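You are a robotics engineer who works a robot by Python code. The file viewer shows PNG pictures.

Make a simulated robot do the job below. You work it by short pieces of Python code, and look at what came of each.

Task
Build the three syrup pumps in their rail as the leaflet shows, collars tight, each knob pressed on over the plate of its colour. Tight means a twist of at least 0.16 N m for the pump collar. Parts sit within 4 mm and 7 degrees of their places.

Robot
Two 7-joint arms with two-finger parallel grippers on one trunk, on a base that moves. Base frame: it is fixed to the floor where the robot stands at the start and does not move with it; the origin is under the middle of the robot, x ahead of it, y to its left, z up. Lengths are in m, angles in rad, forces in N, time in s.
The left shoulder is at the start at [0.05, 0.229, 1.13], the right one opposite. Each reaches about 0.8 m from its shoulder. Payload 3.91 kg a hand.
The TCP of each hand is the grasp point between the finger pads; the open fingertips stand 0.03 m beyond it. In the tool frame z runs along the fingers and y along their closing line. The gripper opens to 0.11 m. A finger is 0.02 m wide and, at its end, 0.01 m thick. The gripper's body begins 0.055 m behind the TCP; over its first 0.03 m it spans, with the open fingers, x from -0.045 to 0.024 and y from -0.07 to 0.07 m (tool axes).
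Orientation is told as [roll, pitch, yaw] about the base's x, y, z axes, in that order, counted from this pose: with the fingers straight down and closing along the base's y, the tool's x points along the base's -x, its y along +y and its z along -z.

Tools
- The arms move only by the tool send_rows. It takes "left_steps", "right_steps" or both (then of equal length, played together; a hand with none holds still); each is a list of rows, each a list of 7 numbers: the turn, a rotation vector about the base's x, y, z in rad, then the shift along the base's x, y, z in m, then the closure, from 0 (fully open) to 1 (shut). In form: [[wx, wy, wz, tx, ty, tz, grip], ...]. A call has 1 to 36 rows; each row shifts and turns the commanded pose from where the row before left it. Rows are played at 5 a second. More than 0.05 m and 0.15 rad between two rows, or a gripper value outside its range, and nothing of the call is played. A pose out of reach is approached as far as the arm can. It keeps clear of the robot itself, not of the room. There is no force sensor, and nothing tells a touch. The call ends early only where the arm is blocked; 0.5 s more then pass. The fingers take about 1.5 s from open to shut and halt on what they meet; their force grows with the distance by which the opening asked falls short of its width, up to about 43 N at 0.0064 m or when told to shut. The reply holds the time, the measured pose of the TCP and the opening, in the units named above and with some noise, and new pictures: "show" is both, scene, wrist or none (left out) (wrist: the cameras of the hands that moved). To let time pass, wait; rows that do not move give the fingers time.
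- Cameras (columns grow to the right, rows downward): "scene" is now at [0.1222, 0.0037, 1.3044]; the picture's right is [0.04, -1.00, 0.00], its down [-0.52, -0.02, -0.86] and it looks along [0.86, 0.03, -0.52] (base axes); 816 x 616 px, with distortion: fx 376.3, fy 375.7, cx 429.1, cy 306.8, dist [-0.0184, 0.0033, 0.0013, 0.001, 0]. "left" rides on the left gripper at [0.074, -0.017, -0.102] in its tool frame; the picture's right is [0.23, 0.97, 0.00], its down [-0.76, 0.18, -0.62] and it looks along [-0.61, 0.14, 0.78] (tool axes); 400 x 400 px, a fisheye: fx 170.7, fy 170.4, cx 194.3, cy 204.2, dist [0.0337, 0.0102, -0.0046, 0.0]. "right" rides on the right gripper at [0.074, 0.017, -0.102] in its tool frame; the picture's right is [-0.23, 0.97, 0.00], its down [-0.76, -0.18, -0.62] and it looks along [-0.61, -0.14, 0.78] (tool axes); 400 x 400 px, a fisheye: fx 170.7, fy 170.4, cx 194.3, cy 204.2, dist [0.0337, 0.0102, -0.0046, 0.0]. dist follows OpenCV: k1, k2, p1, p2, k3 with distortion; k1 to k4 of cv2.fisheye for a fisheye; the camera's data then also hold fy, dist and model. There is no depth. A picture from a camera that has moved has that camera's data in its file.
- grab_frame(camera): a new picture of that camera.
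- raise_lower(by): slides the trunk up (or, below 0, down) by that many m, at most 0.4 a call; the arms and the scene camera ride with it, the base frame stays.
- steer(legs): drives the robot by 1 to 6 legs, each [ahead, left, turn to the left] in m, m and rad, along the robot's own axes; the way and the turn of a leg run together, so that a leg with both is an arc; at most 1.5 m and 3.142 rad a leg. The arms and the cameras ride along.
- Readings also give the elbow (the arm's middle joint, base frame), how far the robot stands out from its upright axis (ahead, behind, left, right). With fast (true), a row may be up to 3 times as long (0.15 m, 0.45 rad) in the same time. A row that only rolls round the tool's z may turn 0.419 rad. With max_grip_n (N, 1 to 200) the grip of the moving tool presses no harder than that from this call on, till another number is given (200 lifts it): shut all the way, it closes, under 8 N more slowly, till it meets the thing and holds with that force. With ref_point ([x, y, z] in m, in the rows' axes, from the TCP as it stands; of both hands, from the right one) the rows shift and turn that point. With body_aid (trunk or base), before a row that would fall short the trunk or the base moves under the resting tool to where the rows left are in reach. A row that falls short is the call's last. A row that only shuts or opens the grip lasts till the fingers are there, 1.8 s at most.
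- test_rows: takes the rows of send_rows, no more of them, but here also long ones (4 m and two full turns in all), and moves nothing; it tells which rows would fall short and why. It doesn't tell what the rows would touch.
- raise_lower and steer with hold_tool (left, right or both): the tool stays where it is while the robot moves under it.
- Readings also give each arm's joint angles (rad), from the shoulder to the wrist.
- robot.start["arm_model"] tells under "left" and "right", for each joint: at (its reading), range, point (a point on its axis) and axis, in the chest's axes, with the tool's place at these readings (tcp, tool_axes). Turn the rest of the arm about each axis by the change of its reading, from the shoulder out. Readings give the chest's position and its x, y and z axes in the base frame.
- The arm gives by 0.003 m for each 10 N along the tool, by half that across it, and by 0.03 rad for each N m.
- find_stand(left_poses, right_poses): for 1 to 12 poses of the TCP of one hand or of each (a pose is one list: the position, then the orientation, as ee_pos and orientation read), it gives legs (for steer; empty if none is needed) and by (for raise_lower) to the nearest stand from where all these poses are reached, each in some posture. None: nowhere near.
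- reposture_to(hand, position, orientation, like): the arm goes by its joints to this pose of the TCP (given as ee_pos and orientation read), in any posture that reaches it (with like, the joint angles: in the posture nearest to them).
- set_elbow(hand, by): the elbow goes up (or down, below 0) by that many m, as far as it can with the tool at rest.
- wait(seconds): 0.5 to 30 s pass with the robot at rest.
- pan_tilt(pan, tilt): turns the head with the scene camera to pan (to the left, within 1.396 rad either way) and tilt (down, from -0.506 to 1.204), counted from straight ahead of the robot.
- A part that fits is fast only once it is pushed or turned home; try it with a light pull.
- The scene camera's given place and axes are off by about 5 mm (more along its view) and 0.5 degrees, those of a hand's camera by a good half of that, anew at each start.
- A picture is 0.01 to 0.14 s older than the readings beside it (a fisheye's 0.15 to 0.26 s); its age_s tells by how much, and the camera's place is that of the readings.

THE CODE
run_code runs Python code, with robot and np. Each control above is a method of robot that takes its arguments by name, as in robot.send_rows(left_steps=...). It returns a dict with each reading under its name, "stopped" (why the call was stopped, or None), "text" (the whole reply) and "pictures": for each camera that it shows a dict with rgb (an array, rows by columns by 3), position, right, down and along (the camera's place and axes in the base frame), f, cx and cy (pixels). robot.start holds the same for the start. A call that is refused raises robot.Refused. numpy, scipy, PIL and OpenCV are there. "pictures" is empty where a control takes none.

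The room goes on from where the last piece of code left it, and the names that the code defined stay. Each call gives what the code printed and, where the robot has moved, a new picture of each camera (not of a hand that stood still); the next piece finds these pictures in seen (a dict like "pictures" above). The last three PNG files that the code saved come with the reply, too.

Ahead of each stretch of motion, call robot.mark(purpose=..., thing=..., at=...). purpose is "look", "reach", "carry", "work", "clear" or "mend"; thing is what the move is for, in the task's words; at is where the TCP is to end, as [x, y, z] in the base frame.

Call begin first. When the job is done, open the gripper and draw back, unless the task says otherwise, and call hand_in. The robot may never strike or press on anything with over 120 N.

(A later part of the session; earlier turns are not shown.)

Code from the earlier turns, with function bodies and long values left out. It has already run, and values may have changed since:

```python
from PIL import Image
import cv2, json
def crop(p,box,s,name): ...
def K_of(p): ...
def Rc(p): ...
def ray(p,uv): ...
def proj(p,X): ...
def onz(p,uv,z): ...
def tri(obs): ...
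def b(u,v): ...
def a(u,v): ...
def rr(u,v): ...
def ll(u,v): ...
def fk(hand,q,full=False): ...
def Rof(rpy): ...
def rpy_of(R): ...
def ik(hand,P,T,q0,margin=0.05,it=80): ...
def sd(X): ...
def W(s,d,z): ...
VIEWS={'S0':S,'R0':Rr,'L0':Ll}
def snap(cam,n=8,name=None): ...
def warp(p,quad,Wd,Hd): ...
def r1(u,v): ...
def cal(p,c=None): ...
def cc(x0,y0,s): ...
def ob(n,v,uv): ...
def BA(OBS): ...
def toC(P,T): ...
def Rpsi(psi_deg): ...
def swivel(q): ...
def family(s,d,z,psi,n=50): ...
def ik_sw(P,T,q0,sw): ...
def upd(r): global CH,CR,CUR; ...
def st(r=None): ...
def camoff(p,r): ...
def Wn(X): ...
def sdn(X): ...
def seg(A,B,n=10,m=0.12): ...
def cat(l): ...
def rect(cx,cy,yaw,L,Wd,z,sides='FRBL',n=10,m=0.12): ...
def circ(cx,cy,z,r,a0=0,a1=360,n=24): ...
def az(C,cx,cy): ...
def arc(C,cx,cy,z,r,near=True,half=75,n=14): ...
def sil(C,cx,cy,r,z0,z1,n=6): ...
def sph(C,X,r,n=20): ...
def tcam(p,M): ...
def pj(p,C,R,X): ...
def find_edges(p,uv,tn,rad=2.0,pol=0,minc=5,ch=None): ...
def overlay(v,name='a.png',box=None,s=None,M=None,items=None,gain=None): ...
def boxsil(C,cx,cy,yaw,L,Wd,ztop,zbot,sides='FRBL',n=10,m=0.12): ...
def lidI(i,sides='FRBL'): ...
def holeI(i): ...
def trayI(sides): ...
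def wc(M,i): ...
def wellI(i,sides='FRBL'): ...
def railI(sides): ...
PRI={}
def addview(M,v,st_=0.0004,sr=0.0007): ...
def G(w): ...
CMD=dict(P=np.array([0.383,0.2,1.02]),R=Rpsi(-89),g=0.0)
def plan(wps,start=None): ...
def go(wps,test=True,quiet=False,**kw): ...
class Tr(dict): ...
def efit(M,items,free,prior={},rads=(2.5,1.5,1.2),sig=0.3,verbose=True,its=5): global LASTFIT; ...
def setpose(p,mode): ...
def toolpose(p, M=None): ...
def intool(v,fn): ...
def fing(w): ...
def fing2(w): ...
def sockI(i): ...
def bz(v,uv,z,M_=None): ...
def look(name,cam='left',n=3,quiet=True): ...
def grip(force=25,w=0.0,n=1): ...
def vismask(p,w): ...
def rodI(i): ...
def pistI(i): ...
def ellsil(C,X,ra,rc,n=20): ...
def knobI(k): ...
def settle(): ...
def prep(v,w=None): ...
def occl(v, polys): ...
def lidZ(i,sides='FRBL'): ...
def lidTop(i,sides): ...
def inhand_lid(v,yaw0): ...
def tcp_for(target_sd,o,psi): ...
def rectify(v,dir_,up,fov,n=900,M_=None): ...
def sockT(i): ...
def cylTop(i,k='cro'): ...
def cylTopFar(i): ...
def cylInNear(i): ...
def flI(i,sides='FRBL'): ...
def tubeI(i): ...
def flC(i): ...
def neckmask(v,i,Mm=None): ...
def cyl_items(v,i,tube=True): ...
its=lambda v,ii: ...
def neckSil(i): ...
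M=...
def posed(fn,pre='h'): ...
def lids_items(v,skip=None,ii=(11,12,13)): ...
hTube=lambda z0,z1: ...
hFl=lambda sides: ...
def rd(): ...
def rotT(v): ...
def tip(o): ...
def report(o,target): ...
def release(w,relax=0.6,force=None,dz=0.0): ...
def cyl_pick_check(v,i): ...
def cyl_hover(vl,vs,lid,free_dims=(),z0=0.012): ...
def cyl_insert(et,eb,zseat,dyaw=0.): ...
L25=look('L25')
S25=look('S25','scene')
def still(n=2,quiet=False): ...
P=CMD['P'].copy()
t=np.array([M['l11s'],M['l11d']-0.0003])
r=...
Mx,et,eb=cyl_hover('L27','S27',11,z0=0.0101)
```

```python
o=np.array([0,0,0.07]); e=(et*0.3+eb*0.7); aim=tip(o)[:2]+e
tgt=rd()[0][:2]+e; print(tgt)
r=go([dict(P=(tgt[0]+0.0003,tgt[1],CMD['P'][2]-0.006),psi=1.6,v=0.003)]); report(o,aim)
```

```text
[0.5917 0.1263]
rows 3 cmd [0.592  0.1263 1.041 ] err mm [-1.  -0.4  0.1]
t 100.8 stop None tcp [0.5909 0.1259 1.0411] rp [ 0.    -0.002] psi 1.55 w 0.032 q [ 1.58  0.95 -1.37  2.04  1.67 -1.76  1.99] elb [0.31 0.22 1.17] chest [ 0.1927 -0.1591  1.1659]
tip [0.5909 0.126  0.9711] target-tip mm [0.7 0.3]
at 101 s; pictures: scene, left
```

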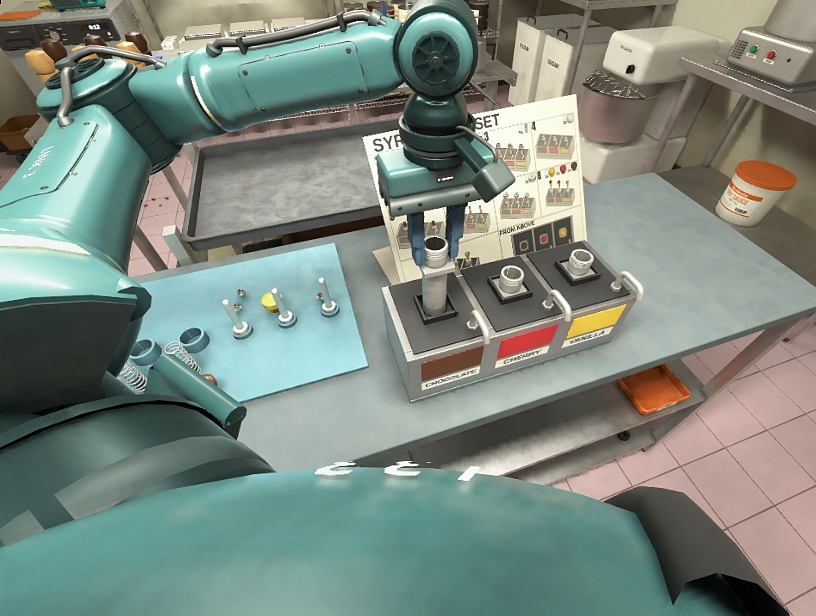

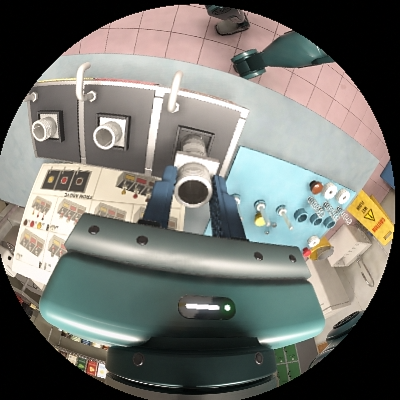

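```python
P=CMD['P']
r=go([dict(P=(P[0],P[1],1.022),v=0.006,b=0.004),dict(P=(P[0]+0.0003,P[1]+0.0003,0.975),v=0.014,b=0.004),dict(P=(P[0]+0.0003,P[1]+0.0003,0.9545),v=0.006)]); report(o,aim)
still(); L28=look('L28'); S28=look('S28','scene'); prep('L28')
crop(L28,(130,110,260,230),7,'a.png'); crop(S28,(385,240,515,360),7,'b.png')
```

```text
rows 11 cmd [0.5923 0.1266 0.9545] err mm [-0.2 -1.3  2.9]
t 103.3 stop None tcp [0.5921 0.1253 0.9574] rp [-0.002 -0.002] psi 1.44 w 0.032 q [ 1.41  0.96 -1.45  2.06  1.48 -1.6   1.98] elb [0.31 0.22 1.14] chest [ 0.1922 -0.1592  1.1659]
tip [0.5922 0.1255 0.8874] target-tip mm [-0.6  0.8]
after rest: err mm [-0.2 -1.3  2.9] rp [-0.002, -0.002]
L28 given-read mm [-0.7 -0.2  1. ] mrad [ 0.6 -1.  -0.9]
at 104 s; pictures: scene, left, a.png, b.png
```

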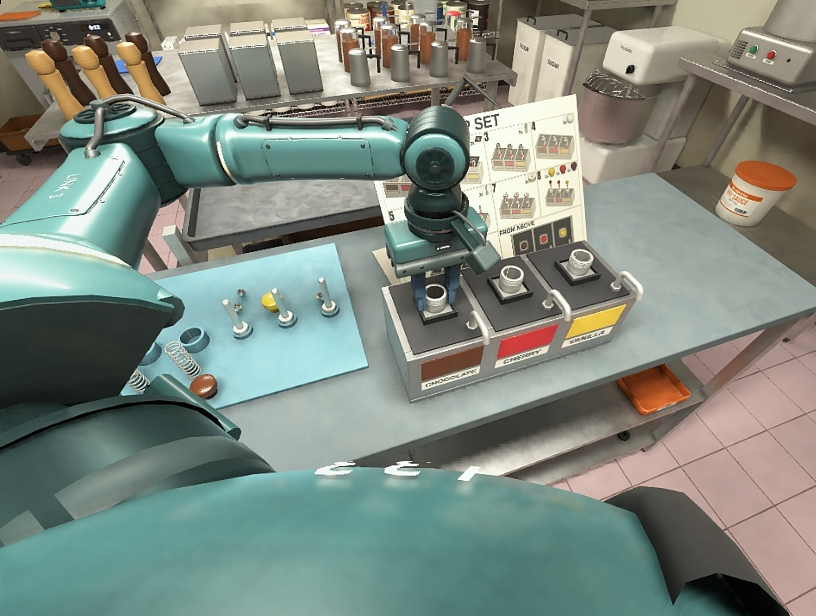

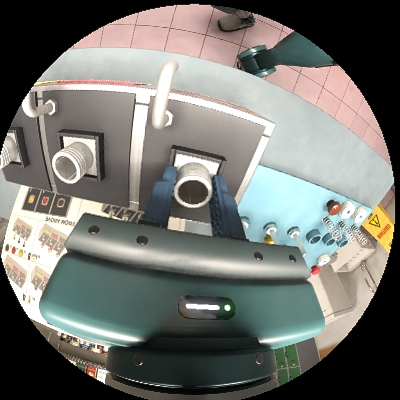

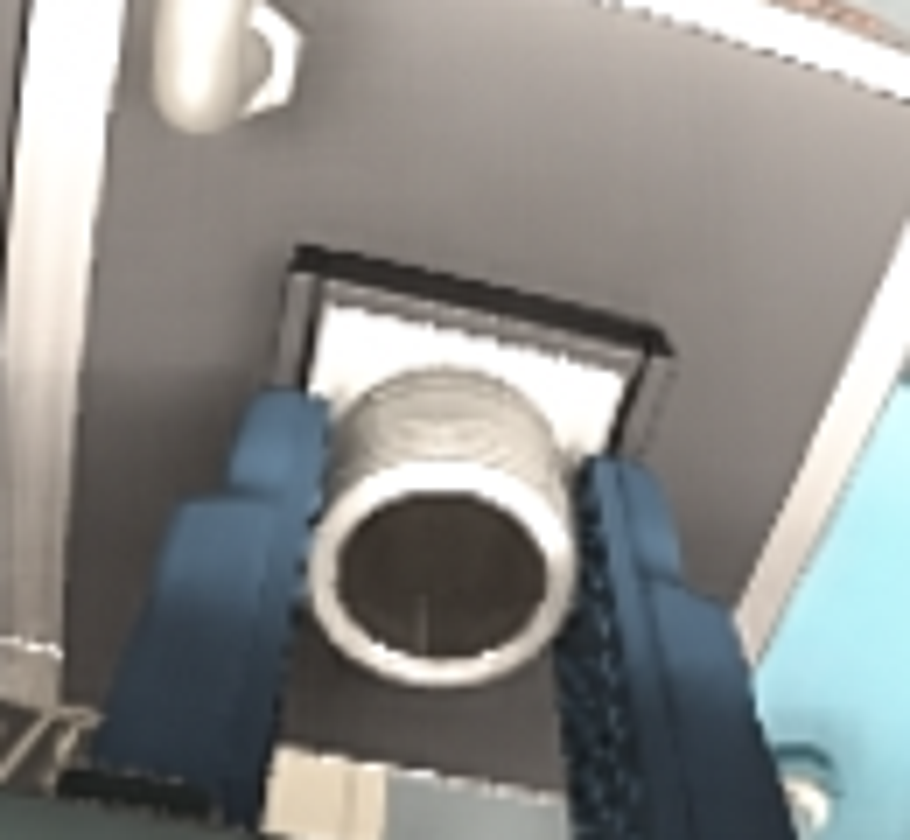

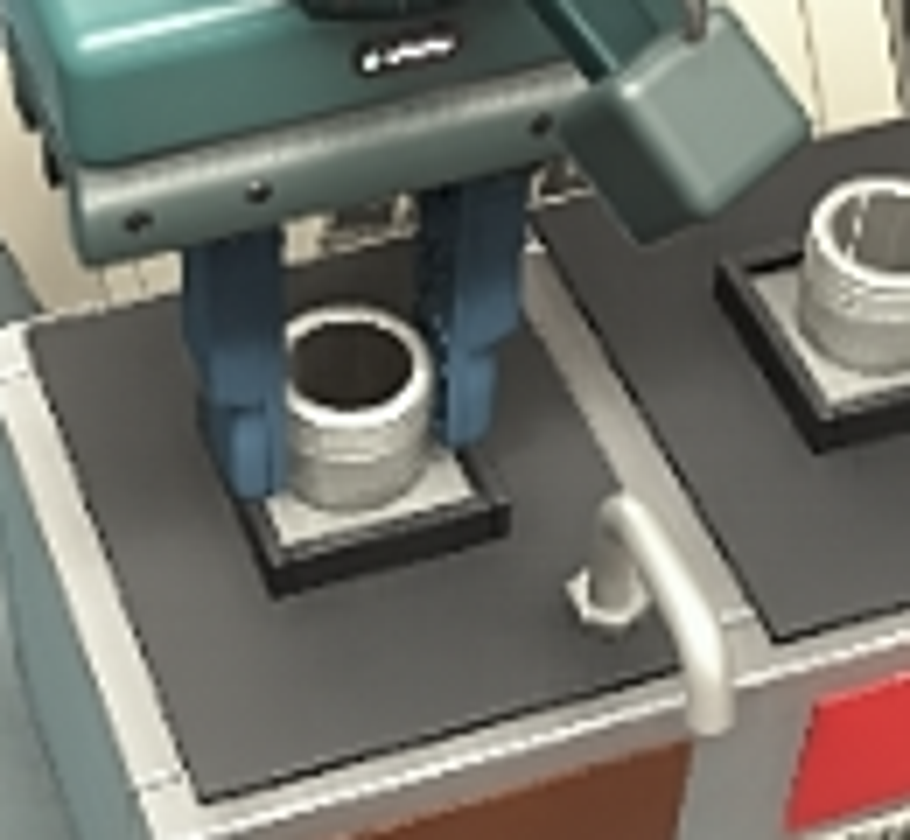

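```python
M.update(b1s=0.2845,b1d=0.329,b2s=0.289,b2d=0.362,b3s=0.430,b3d=0.307,bz=0.8035,br=0.007)
def ballI(i): return lambda M,C: sph(C,(M['b%ds'%i],M['b%dd'%i],M['bz']),M['br'],20)
def mosaic(cells,name,size=300,half=14,M_=None,cols=4,gain=None):
    M_=M if M_ is None else M_
    im=Image.new('RGB',(size*cols,size*int(np.ceil(len(cells)/cols))))
    for k,(v,fn) in enumerate(cells):
        p=VIEWS[v]; C,R=tcam(p,M_); uv=pj(p,C,R,fn(M_,C)[0]); c=uv.mean(0).round().astype(int); box=(c[0]-half,c[1]-half,c[0]+half,c[1]+half); s=size/(2*half)
        rgb=p['rgb'] if gain is None else (255*(p['img']/255)**gain).astype(np.uint8)
        a_=np.array(Image.fromarray(rgb).crop(box).resize((size,size),Image.BICUBIC))
        for x in uv: cv2.circle(a_,tuple(((x+.5-box[:2])*s).round().astype(int).tolist()),1,(255,0,0),-1)
        cv2.putText(a_,v,(4,16),0,0.55,(0,0,255),2); im.paste(Image.fromarray(a_),((k%cols)*size,(k//cols)*size))
    im.save(name)
cells=[('L9',ballI(1)),('L9',ballI(2)),('L9',ballI(3)),('L5',ballI(3)),('L19',ballI(1)),('L19',ballI(2)),('L3',ballI(3)),('L3',ballI(2)),('L23',ballI(1)),('L23',ballI(2)),('S26',ballI(2)),('S13',ballI(2))]
for v in ('L9','L5','L19','L23'): VIEWS.setdefault(v+'f',dict(VIEWS[v])); VIEWS[v+'f'].pop('vis',None)
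M=efit(M,[(v,f,{}) for v,f in cells],['b1s','b1d','b2s','b2d','b3s','b3d','bz','br'],rads=(2.5,1.5,1.2))
mosaic(cells,'a.png')
```

```text
b1s=0.2847(0.1) b1d=0.3282(0.1) b2s=0.2903(0.1) b2d=0.3624(0.1) b3s=0.4305(0.1) b3d=0.3078(0.1) bz=0.8055(0.1) br=0.0073(0.0)
cost 139.2 med px {'L9': (0.38, 52), 'L5': (0.12, 7), 'L19': (0.31, 36), 'L3': (0.51, 39), 'L23': (0.39, 33), 'S26': (0.29, 19), 'S13': (0.19, 20)}
at 104 s; pictures: a.png
```

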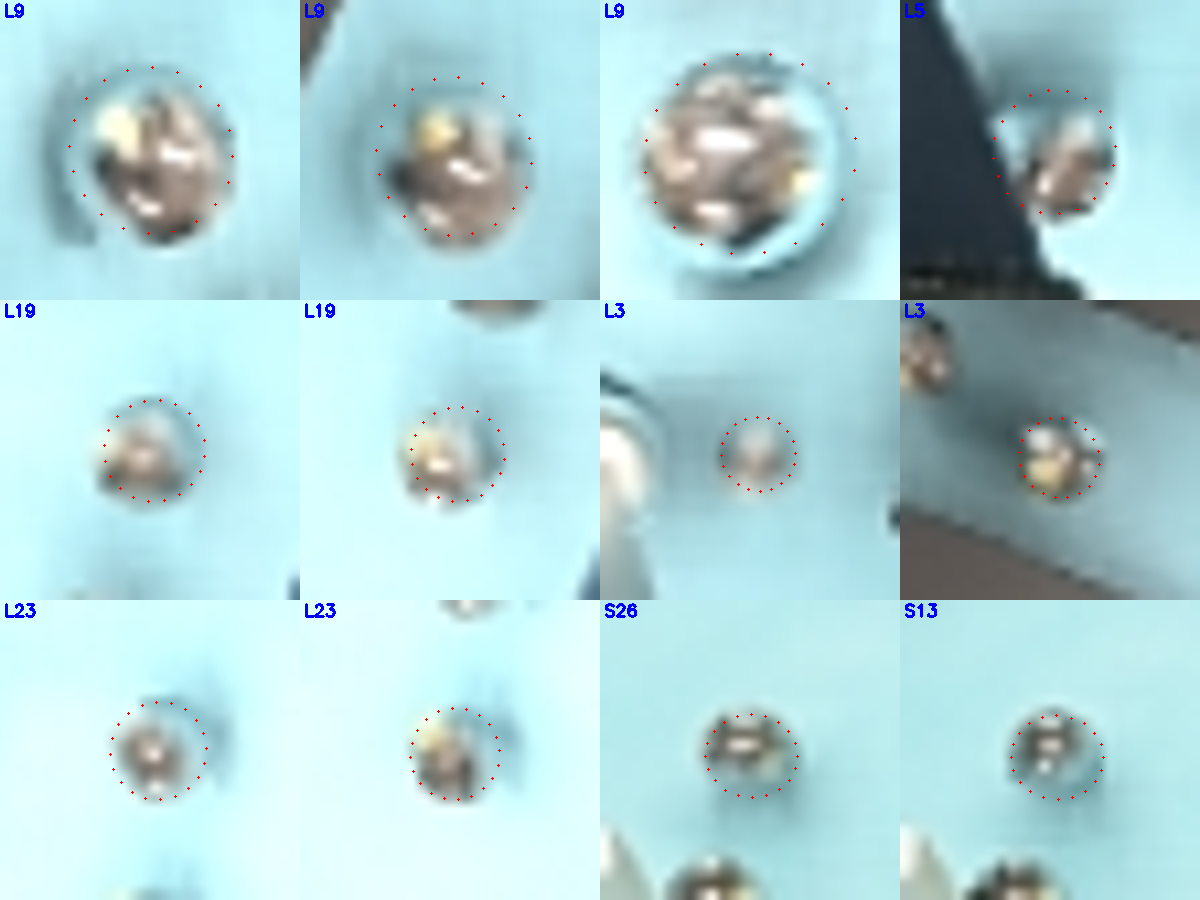

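```python
M.update(b1s=0.285,b1d=0.3286,b2s=0.2903,b2d=0.3632,b3s=0.4302,b3d=0.3084,bz=0.804,br=0.0079)
robot.mark(purpose='clear',thing='third pump cylinder',at=W(0.592,0.126,1.0).tolist())
release(0.05)
t=np.array([M['b3s'],M['b3d']])
robot.mark(purpose='reach',thing='valve ball',at=W(t[0],t[1],0.8295).tolist())
P=CMD['P']
r=go([dict(P=(P[0],P[1],1.0),b=0.02),dict(P=(0.47,0.16,0.995),w=0.04,b=0.05),dict(P=(t[0],t[1],0.95),psi=1,w=0.033,b=0.025),dict(P=(t[0],t[1],0.86),v=0.03,b=0.005),dict(P=(t[0],t[1],0.8295),v=0.012)])
still(); st(); L29=look('L29'); S29=look('S29','scene'); prep('L29')
overlay('L29','a.png',(130,110,260,230),8,M,[('L29',ballI(3),{})]); crop(S29,(385,220,655,370),4.5,'b.png')
```

```text
t 104.3 stop None tcp [0.5922 0.1247 0.9551] rp [-0.001 -0.002] psi 1.44 w 0.0496 q [ 1.41  0.96 -1.45  2.06  1.48 -1.6   1.98] elb [0.31 0.22 1.14] chest [ 0.1927 -0.1591  1.1658]
rows 15 cmd [0.4302 0.3084 0.8295] err mm [-1.8  0.2  1. ]
t 107.7 stop None tcp [0.4284 0.3086 0.8305] rp [0.001 0.   ] psi 1.04 w 0.0338 q [ 1.14  1.38 -1.54  1.68  1.44 -1.19  1.21] elb [0.18 0.19 1.13] chest [ 0.1927 -0.1591  1.1663]
after rest: err mm [-2.1  0.2  1.2] rp [0.001, 0.0]
t 108.2 stop None tcp [0.4281 0.3086 0.8307] rp [0.001 0.   ] psi 1.04 w 0.0338 q [ 1.14  1.38 -1.54  1.68  1.44 -1.19  1.21] elb [0.18 0.19 1.13] chest [ 0.1926 -0.1591  1.1663]
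L29 given-read mm [ 1.9  0.1 -0.2] mrad [-0.7 -3.9  1.9]
a.png (130, 110, 260, 230) 8
at 108 s; pictures: scene, left, a.png, b.png
```

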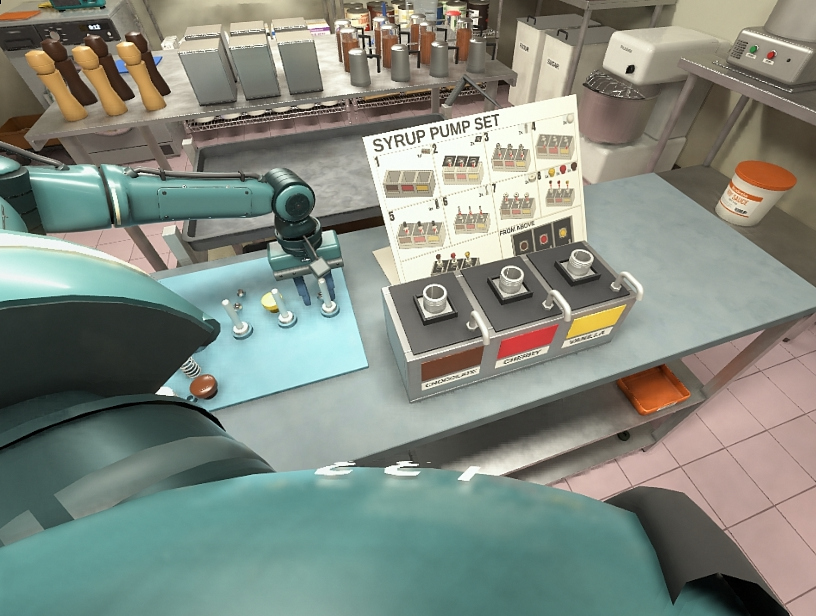

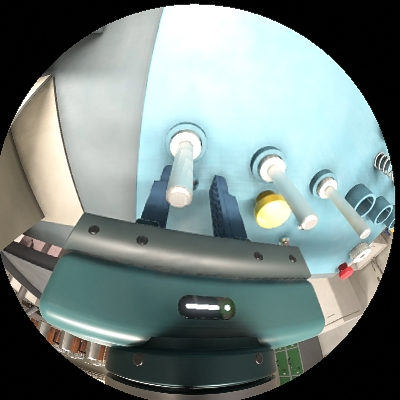

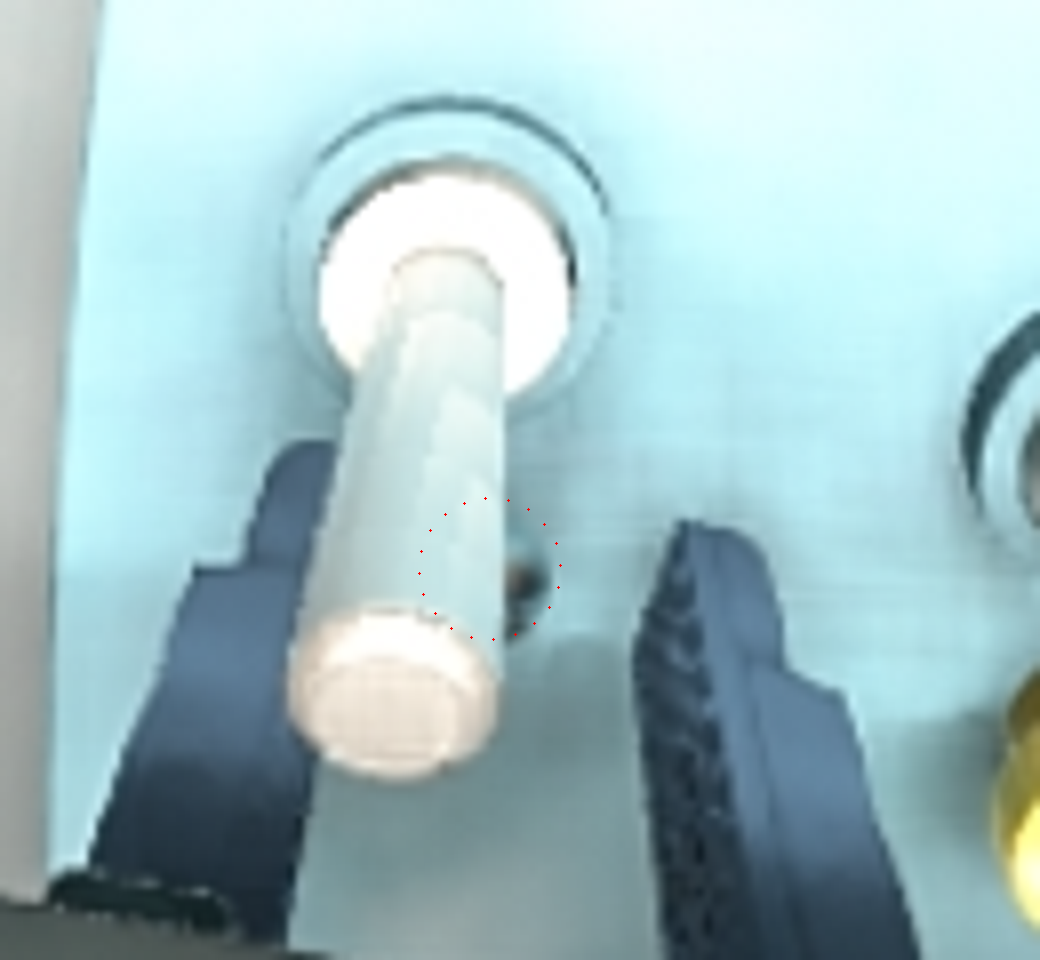

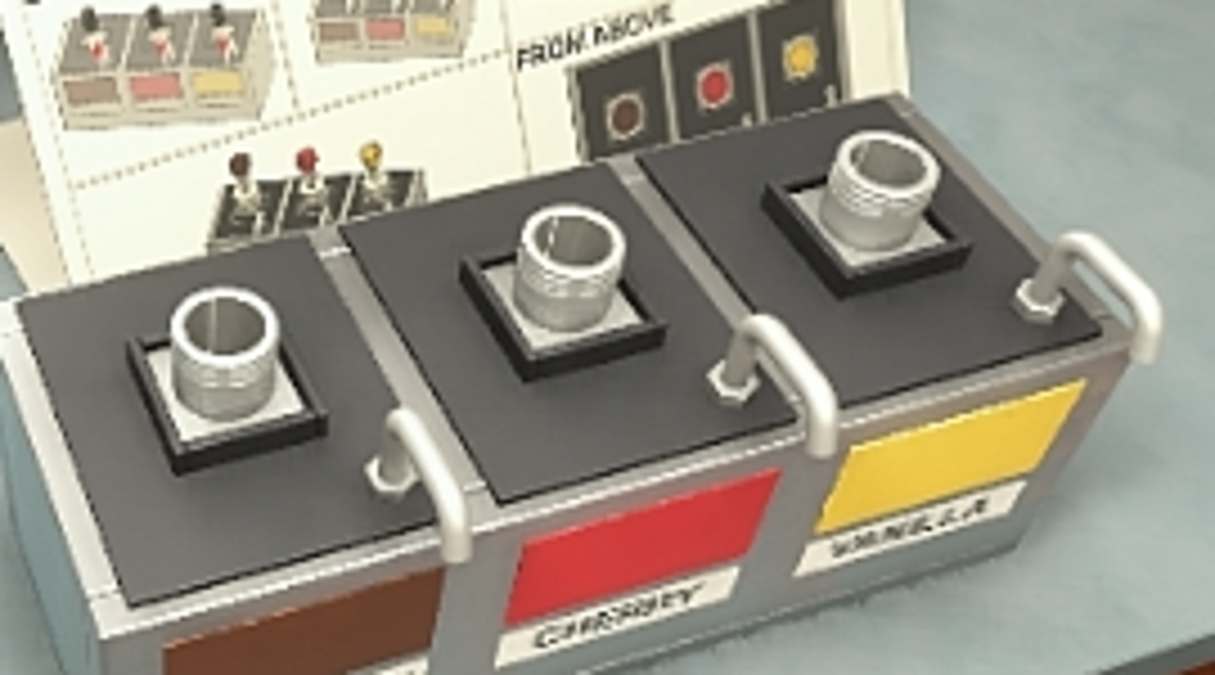

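```python
M.update(cy11s=0.5922,cy11d=0.126,cy12s=0.708,cy12d=0.128,cy13s=0.8235,cy13d=0.1305,cz2=0.9458)
def mouth(i,k='cri'): return lambda M,C: circ(M['cy%ds'%i],M['cy%dd'%i],M['cz2'],M[k],0,360,20)
def mouthFar(i): return lambda M,C: arc(C,M['cy%ds'%i],M['cy%dd'%i],M['cz2'],M['cro'],False,75,10)
def neck2(i): return lambda M,C: sil(C,M['cy%ds'%i],M['cy%dd'%i],M['cro'],M['cz2']-0.014,M['cz2']-0.004,4)
def mouthI(v,ii): return [(v,f(i),{}) for i in ii for f in (mouth,mouthFar,neck2)]
fv=addview(M,'S29',0.002,0.002)+addview(M,'L28',0.0005,0.0015)+addview(M,'L27',0.0005,0.0015)+addview(M,'L25',0.0005,0.0015)
I=lids_items('S29')+lids_items('L28',None,(11,12))+lids_items('L25')+mouthI('S29',(11,12,13))+mouthI('L28',(12,))+mouthI('L25',(13,))+mouthI('L27',(12,13))+lids_items('L27',None,(12,13))
FL=['l%d%s'%(j,k) for k in 'sdy' for j in (11,12,13)]; FCY=['cy%d%s'%(j,k) for k in 'sd' for j in (11,12,13)]+['cz2']
M=efit(M,I,fv+FL+FCY,PRI,rads=(2,1.2))
r=grip(12); assert 0.013<r['left_width']<0.018
t=np.array([M['cy13s'],M['cy13d']]); robot.mark(purpose='carry',thing='valve ball',at=W(t[0],t[1],0.979).tolist())
P=CMD['P'].copy()
r=go([dict(P=(P[0],P[1],0.87),v=0.02,b=0.005),dict(P=(P[0],P[1],0.96),b=0.025),dict(P=(0.48,0.16,1.005),b=0.06),dict(P=(t[0],t[1],1.012),b=0.012),dict(P=(t[0],t[1],0.981),v=0.012)])
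still(); L30=look('L30'); S30=look('S30','scene'); prep('L30')
overlay('L30','a.png',(140,120,250,220),9,M,[('L30',mouth(13),{}),('L30',intool('L30',lambda M,C:sph(C,(0,0,0.0265),0.008)),{})]); crop(S30,(540,215,630,305),10,'b.png')
```

```text
l11s=0.5920(0.3) l12s=0.7084(0.3) l13s=0.8240(0.3) l11d=0.1266(0.3) l12d=0.1283(0.3) l13d=0.1301(0.4) l11y=1.5857(1.8) l12y=1.5891(1.6) l13y=1.5871(2.0) cy11s=0.5914(0.3) cy12s=0.7074(0.3) cy13s=0.8227(0.4) cy11d=0.1264(0.4) cy12d=0.1279(0.3) cy13d=0.1293(0.4) cz2=0.9472(0.2)
cost 115.4 med px {'S29': (0.08, 228), 'L28': (0.12, 107), 'L25': (0.16, 140), 'L27': (0.12, 148)}
   S29 [-0.2 -0.8  1.3 -0.9  1.6 -2. ]
   L28 [-0.3  0.3  0.3 -0.   2.   0.2]
   L25 [0.2 0.1 0.6 1.8 1.5 0.7]
   L27 [ 0.1 -0.4 -0.1 -0.5 -0.7  0.1]
t 110.0 stop None tcp [0.428  0.3087 0.8308] rp [0.001 0.   ] psi 1.04 w 0.0149 q [ 1.14  1.38 -1.54  1.68  1.44 -1.19  1.21] elb [0.18 0.19 1.13] chest [ 0.1926 -0.1591  1.1663]
rows 21 cmd [0.8227 0.1293 0.981 ] err mm [-1.4 -1.1 -0.5]
t 114.5 stop None tcp [0.8213 0.1282 0.9805] rp [ 0.001 -0.002] psi 1.04 w 0.0149 q [ 1.52  0.21 -1.47  1.03  1.48 -1.63  1.7 ] elb [0.53 0.14 1.16] chest [ 0.1921 -0.1591  1.1679]
after rest: err mm [-1.5 -1.  -0.4] rp [0.001, 0.0]
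L30 given-read mm [ 0.9 -0.2  1.4] mrad [-0.9 -3.9  1.5]
a.png (140, 120, 250, 220) 9
at 115 s; pictures: scene, left, a.png, b.png
```

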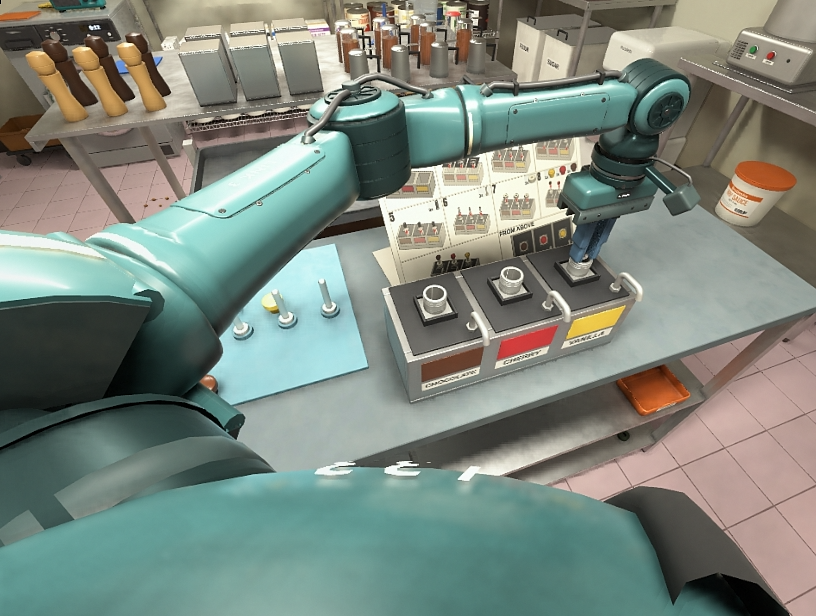

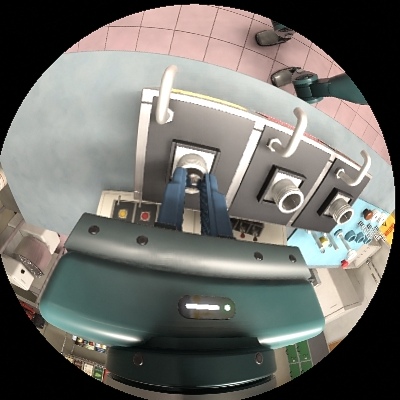

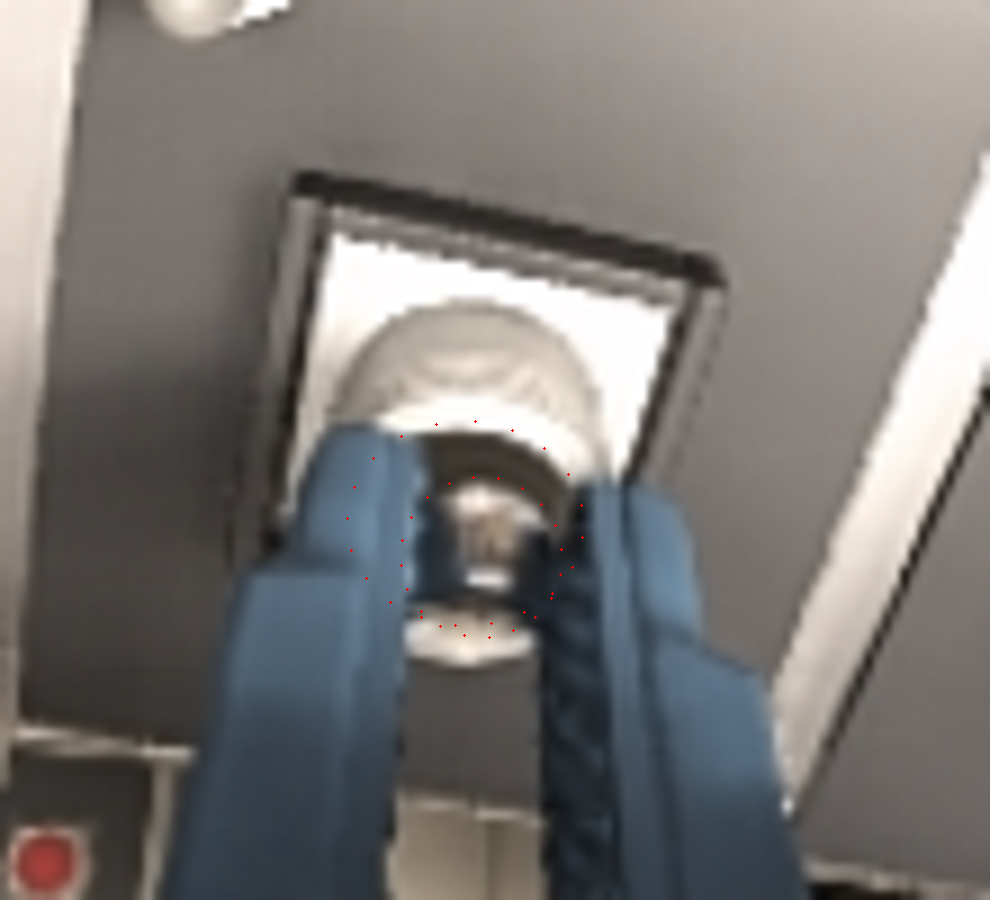

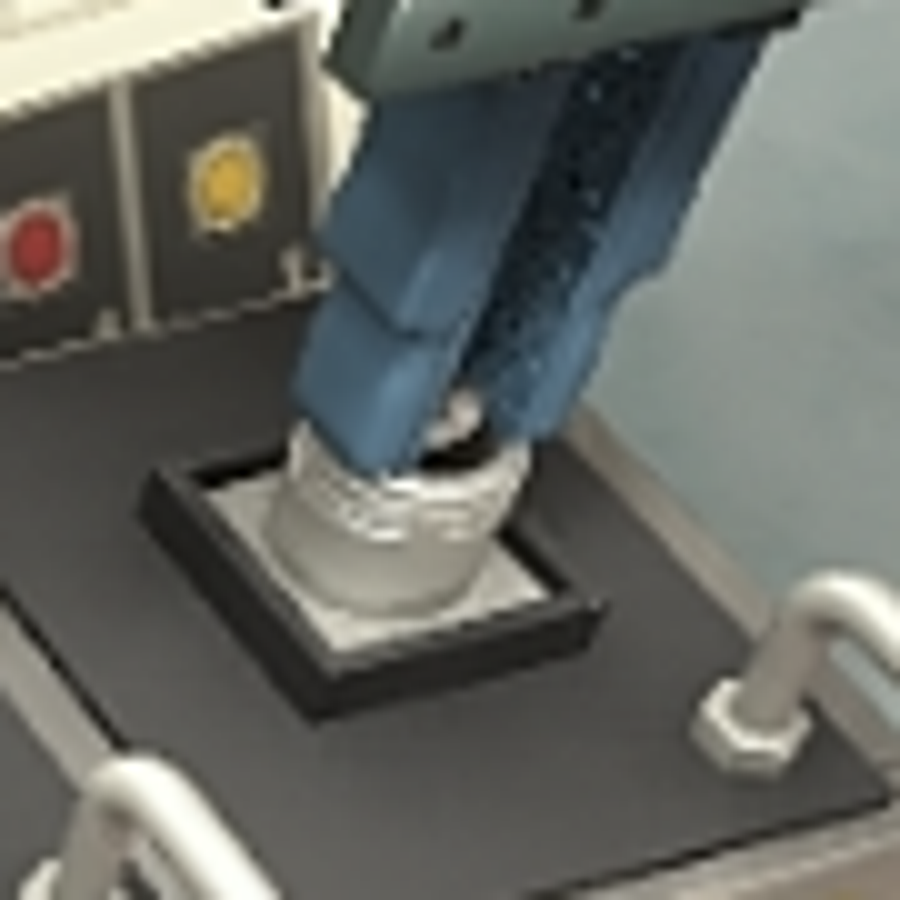

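```python
M['br']=0.0075
def drop(w,dz=0.0):
    g=G(w); r=upd(robot.send_rows(left_steps=[[0,0,0,0,0,dz,g],[0,0,0,0,0,0,g],[0,0,0,0,0,0,g]])); CMD['P']=CMD['P']+[0,0,dz]; CMD['g']=g; st(); return r
robot.mark(purpose='clear',thing='valve ball',at=W(*CMD['P'][:2],1.0).tolist())
drop(0.026)
L31=look('L31'); S31=look('S31','scene')
crop(L31,(140,120,250,220),7,'a.png'); crop(S31,(500,215,660,335),6,'b.png')
```

```text
t 116.0 stop None tcp [0.8211 0.1285 0.9807] rp [0.001 0.   ] psi 1.04 w 0.0259 q [ 1.52  0.21 -1.47  1.03  1.48 -1.63  1.7 ] elb [0.52 0.14 1.16] chest [ 0.192  -0.1591  1.1679]
L31 given-read mm [ 1.  -0.2  1.5] mrad [-0.8 -3.9  1.4]
at 116 s; pictures: scene, left, a.png, b.png
```

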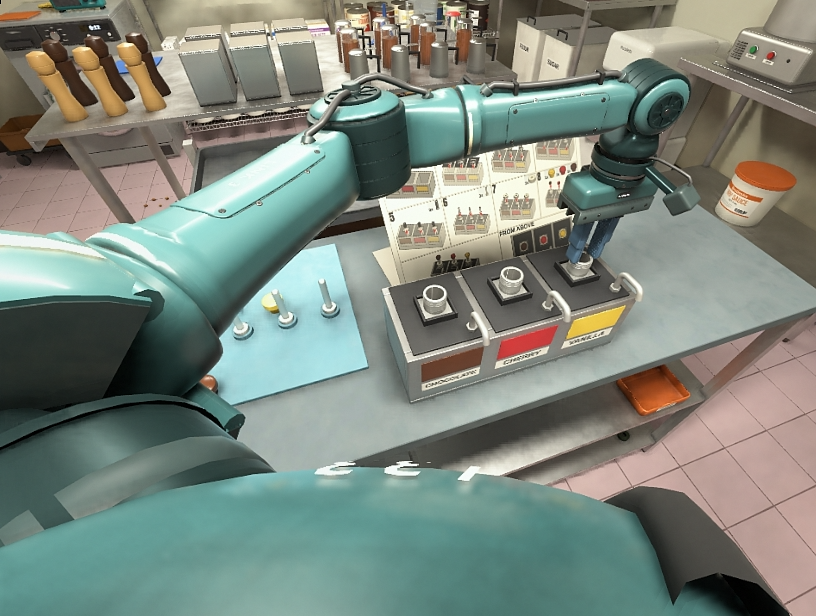

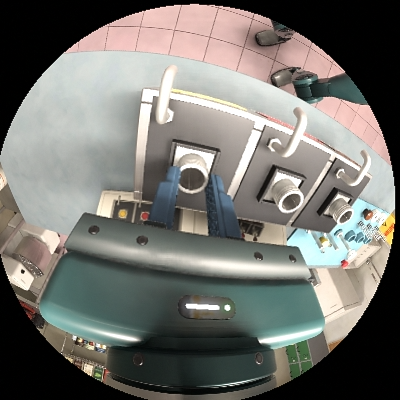

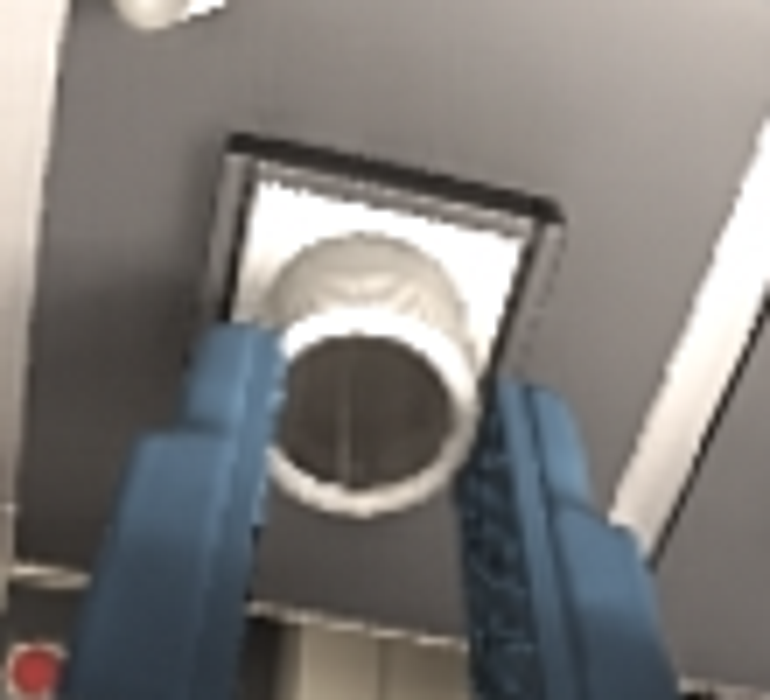

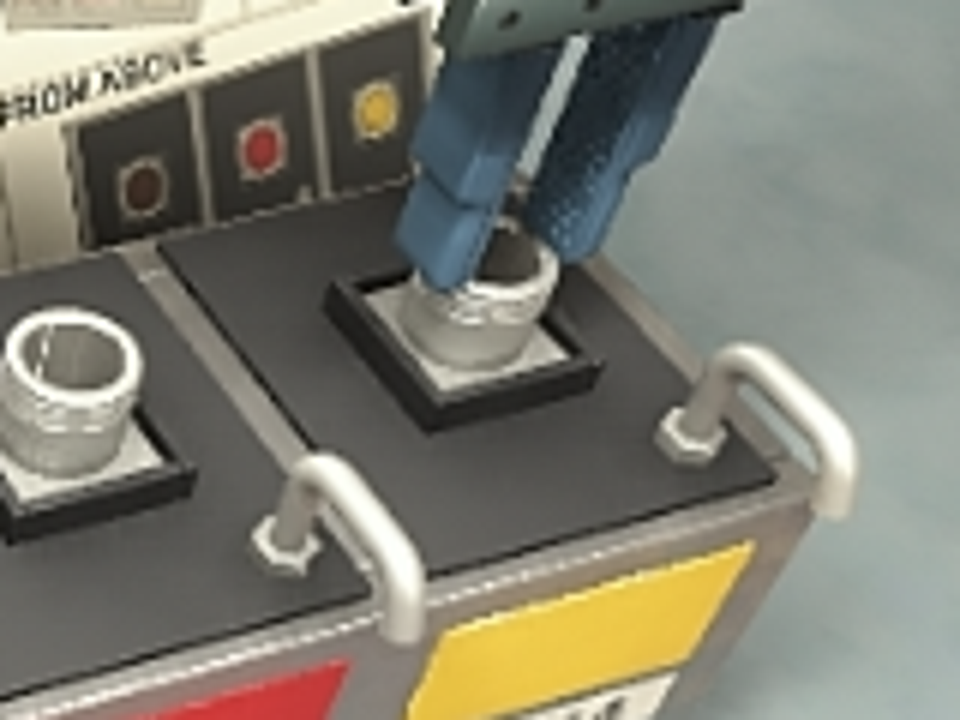

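```python
t=np.array([M['b1s'],M['b1d']])
robot.mark(purpose='reach',thing='second valve ball',at=W(t[0],t[1],0.8295).tolist())
P=CMD['P']
r=go([dict(P=(P[0],P[1],1.005),b=0.012),dict(P=(0.47,0.17,1.005),w=0.033,b=0.08),dict(P=(t[0],t[1],0.95),b=0.025),dict(P=(t[0],t[1],0.86),v=0.03,b=0.005),dict(P=(t[0],t[1],0.829),v=0.012)])
still(); L32=look('L32'); prep('L32')
overlay('L32','a.png',(130,110,260,230),7,M,[('L32',ballI(1),{}),('L32',ballI(2),{})])
```

```text
rows 22 cmd [0.285  0.3286 0.829 ] err mm [-2.6  0.5 -1.3]
t 120.8 stop None tcp [0.2824 0.3291 0.8277] rp [-0.002  0.001] psi 0.92 w 0.032 q [ 1.14  1.69 -1.66  1.65  1.58 -1.05  0.84] elb [0.1  0.14 1.17] chest [ 0.1924 -0.1591  1.1615]
after rest: err mm [-2.8  0.3 -0.9] rp [0.0, 0.001]
L32 given-read mm [ 1.1 -0.6 -0.2] mrad [ 1.5 -1.5 -0.8]
a.png (130, 110, 260, 230) 7
at 121 s; pictures: scene, left, a.png
```

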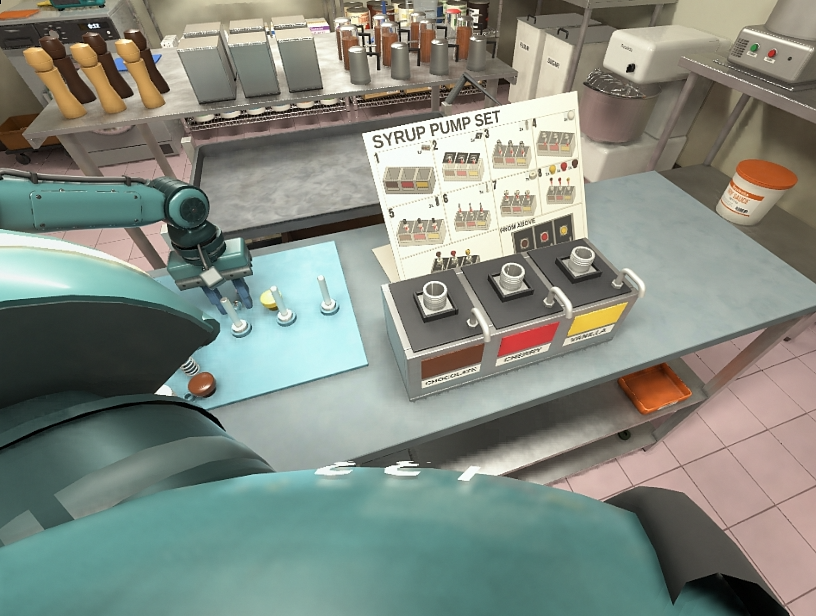

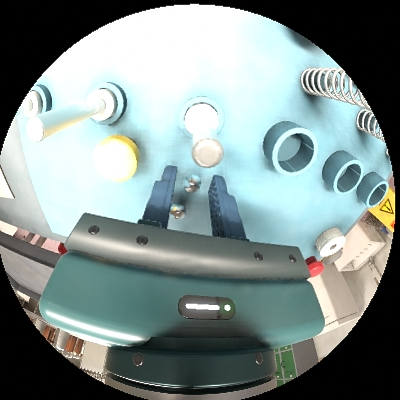

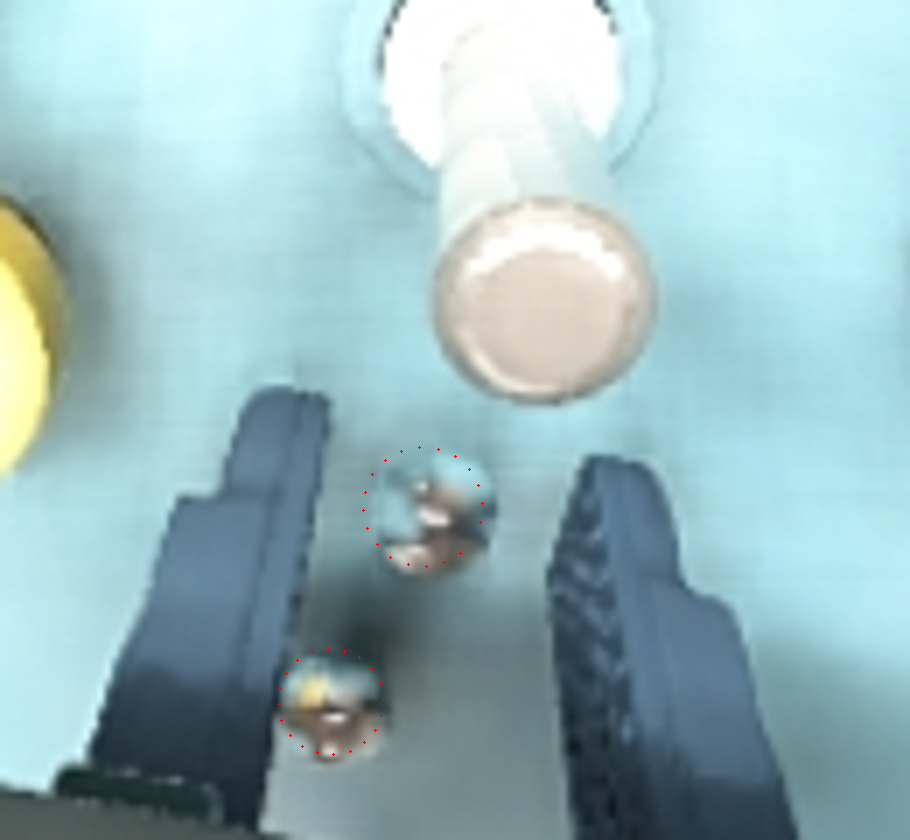

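```python
r=grip(12); assert 0.013<r['left_width']<0.018
t=np.array([M['cy12s']+0.0005,M['cy12d']+0.0002]); robot.mark(purpose='carry',thing='second valve ball',at=W(t[0],t[1],0.98).tolist())
P=CMD['P'].copy()
r=go([dict(P=(P[0],P[1],0.87),v=0.02,b=0.005),dict(P=(P[0],P[1],0.96),b=0.025),dict(P=(0.46,0.17,1.005),b=0.08),dict(P=(t[0],t[1],1.012),b=0.012),dict(P=(t[0],t[1],0.981),v=0.012)])
still(); L33=look('L33'); prep('L33'); report((0,0,0.024),t)
overlay('L33','a.png',(140,120,250,220),7,M,[('L33',mouth(12),{}),('L33',intool('L33',lambda M,C:sph(C,(0,0,0.024),0.0075)),{})])
```

```text
t 122.9 stop None tcp [0.2823 0.329  0.8282] rp [0.    0.001] psi 0.92 w 0.0144 q [ 1.14  1.69 -1.66  1.65  1.58 -1.06  0.84] elb [0.11 0.14 1.17] chest [ 0.192  -0.1587  1.1603]
rows 20 cmd [0.7079 0.1281 0.981 ] err mm [-3.3  0.1  0.7]
t 127.4 stop None tcp [0.7046 0.1282 0.9817] rp [0.    0.001] psi 0.92 w 0.0144 q [ 1.41  0.59 -1.34  1.64  1.44 -1.72  1.9 ] elb [0.42 0.2  1.13] chest [ 0.1932 -0.1593  1.1679]
after rest: err mm [-3.2  0.5  0.3] rp [0.0, 0.001]
L33 given-read mm [ 1.2 -1.8  0.6] mrad [ 0.7 -0.5 -1.6]
tip [0.7047 0.1286 0.9573] target-tip mm [ 3.2 -0.5]
a.png (140, 120, 250, 220) 7
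at 128 s; pictures: scene, left, a.png
```

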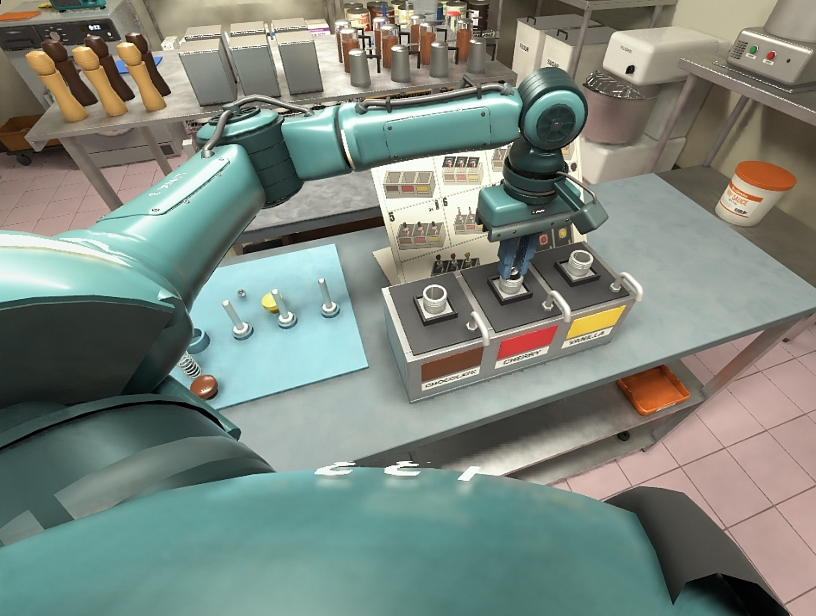

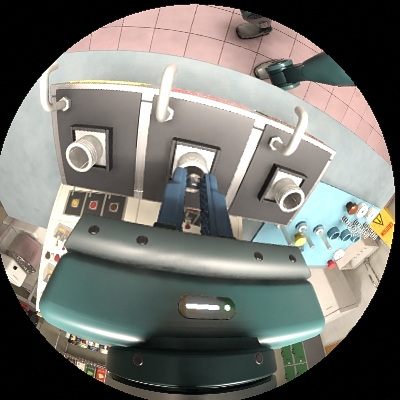

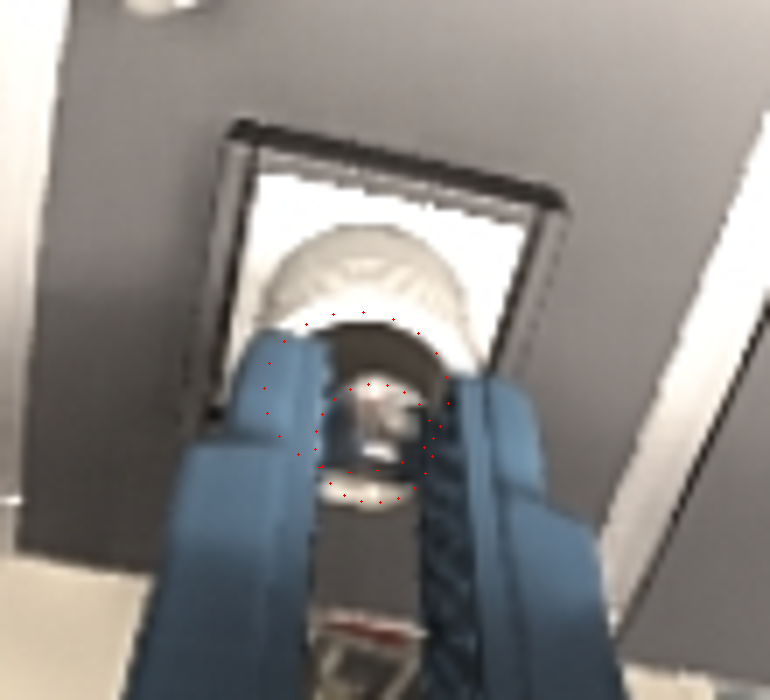

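```python
P=CMD['P']
r=go([dict(P=(P[0]+0.0008,P[1],0.979),v=0.003)]); report((0,0,0.024),t)
assert np.linalg.norm(tip((0,0,0.024))[:2]-t)<0.0028
robot.mark(purpose='clear',thing='second valve ball',at=W(*CMD['P'][:2],1.0).tolist())
drop(0.026); L34=look('L34'); S34=look('S34','scene')
crop(L34,(140,120,250,220),5,'a.png'); crop(S34,(430,225,600,345),5,'b.png')
```

```text
rows 1 cmd [0.7087 0.1281 0.979 ] err mm [-1.4 -1.  -0.3]
t 128.4 stop None tcp [0.7073 0.1271 0.9787] rp [0.    0.001] psi 0.92 w 0.0144 q [ 1.41  0.59 -1.34  1.64  1.44 -1.72  1.9 ] elb [0.42 0.2  1.13] chest [ 0.1932 -0.1594  1.1679]
tip [0.7073 0.1271 0.9547] target-tip mm [0.6 1. ]
t 129.4 stop None tcp [0.7073 0.1271 0.9786] rp [-0.002  0.001] psi 0.92 w 0.0258 q [ 1.41  0.59 -1.34  1.63  1.44 -1.72  1.9 ] elb [0.42 0.2  1.13] chest [ 0.1932 -0.1594  1.1679]
L34 given-read mm [ 0.4  1.  -2.2] mrad [ 0.4 -3.1  1.2]
at 129 s; pictures: scene, left, a.png, b.png
```

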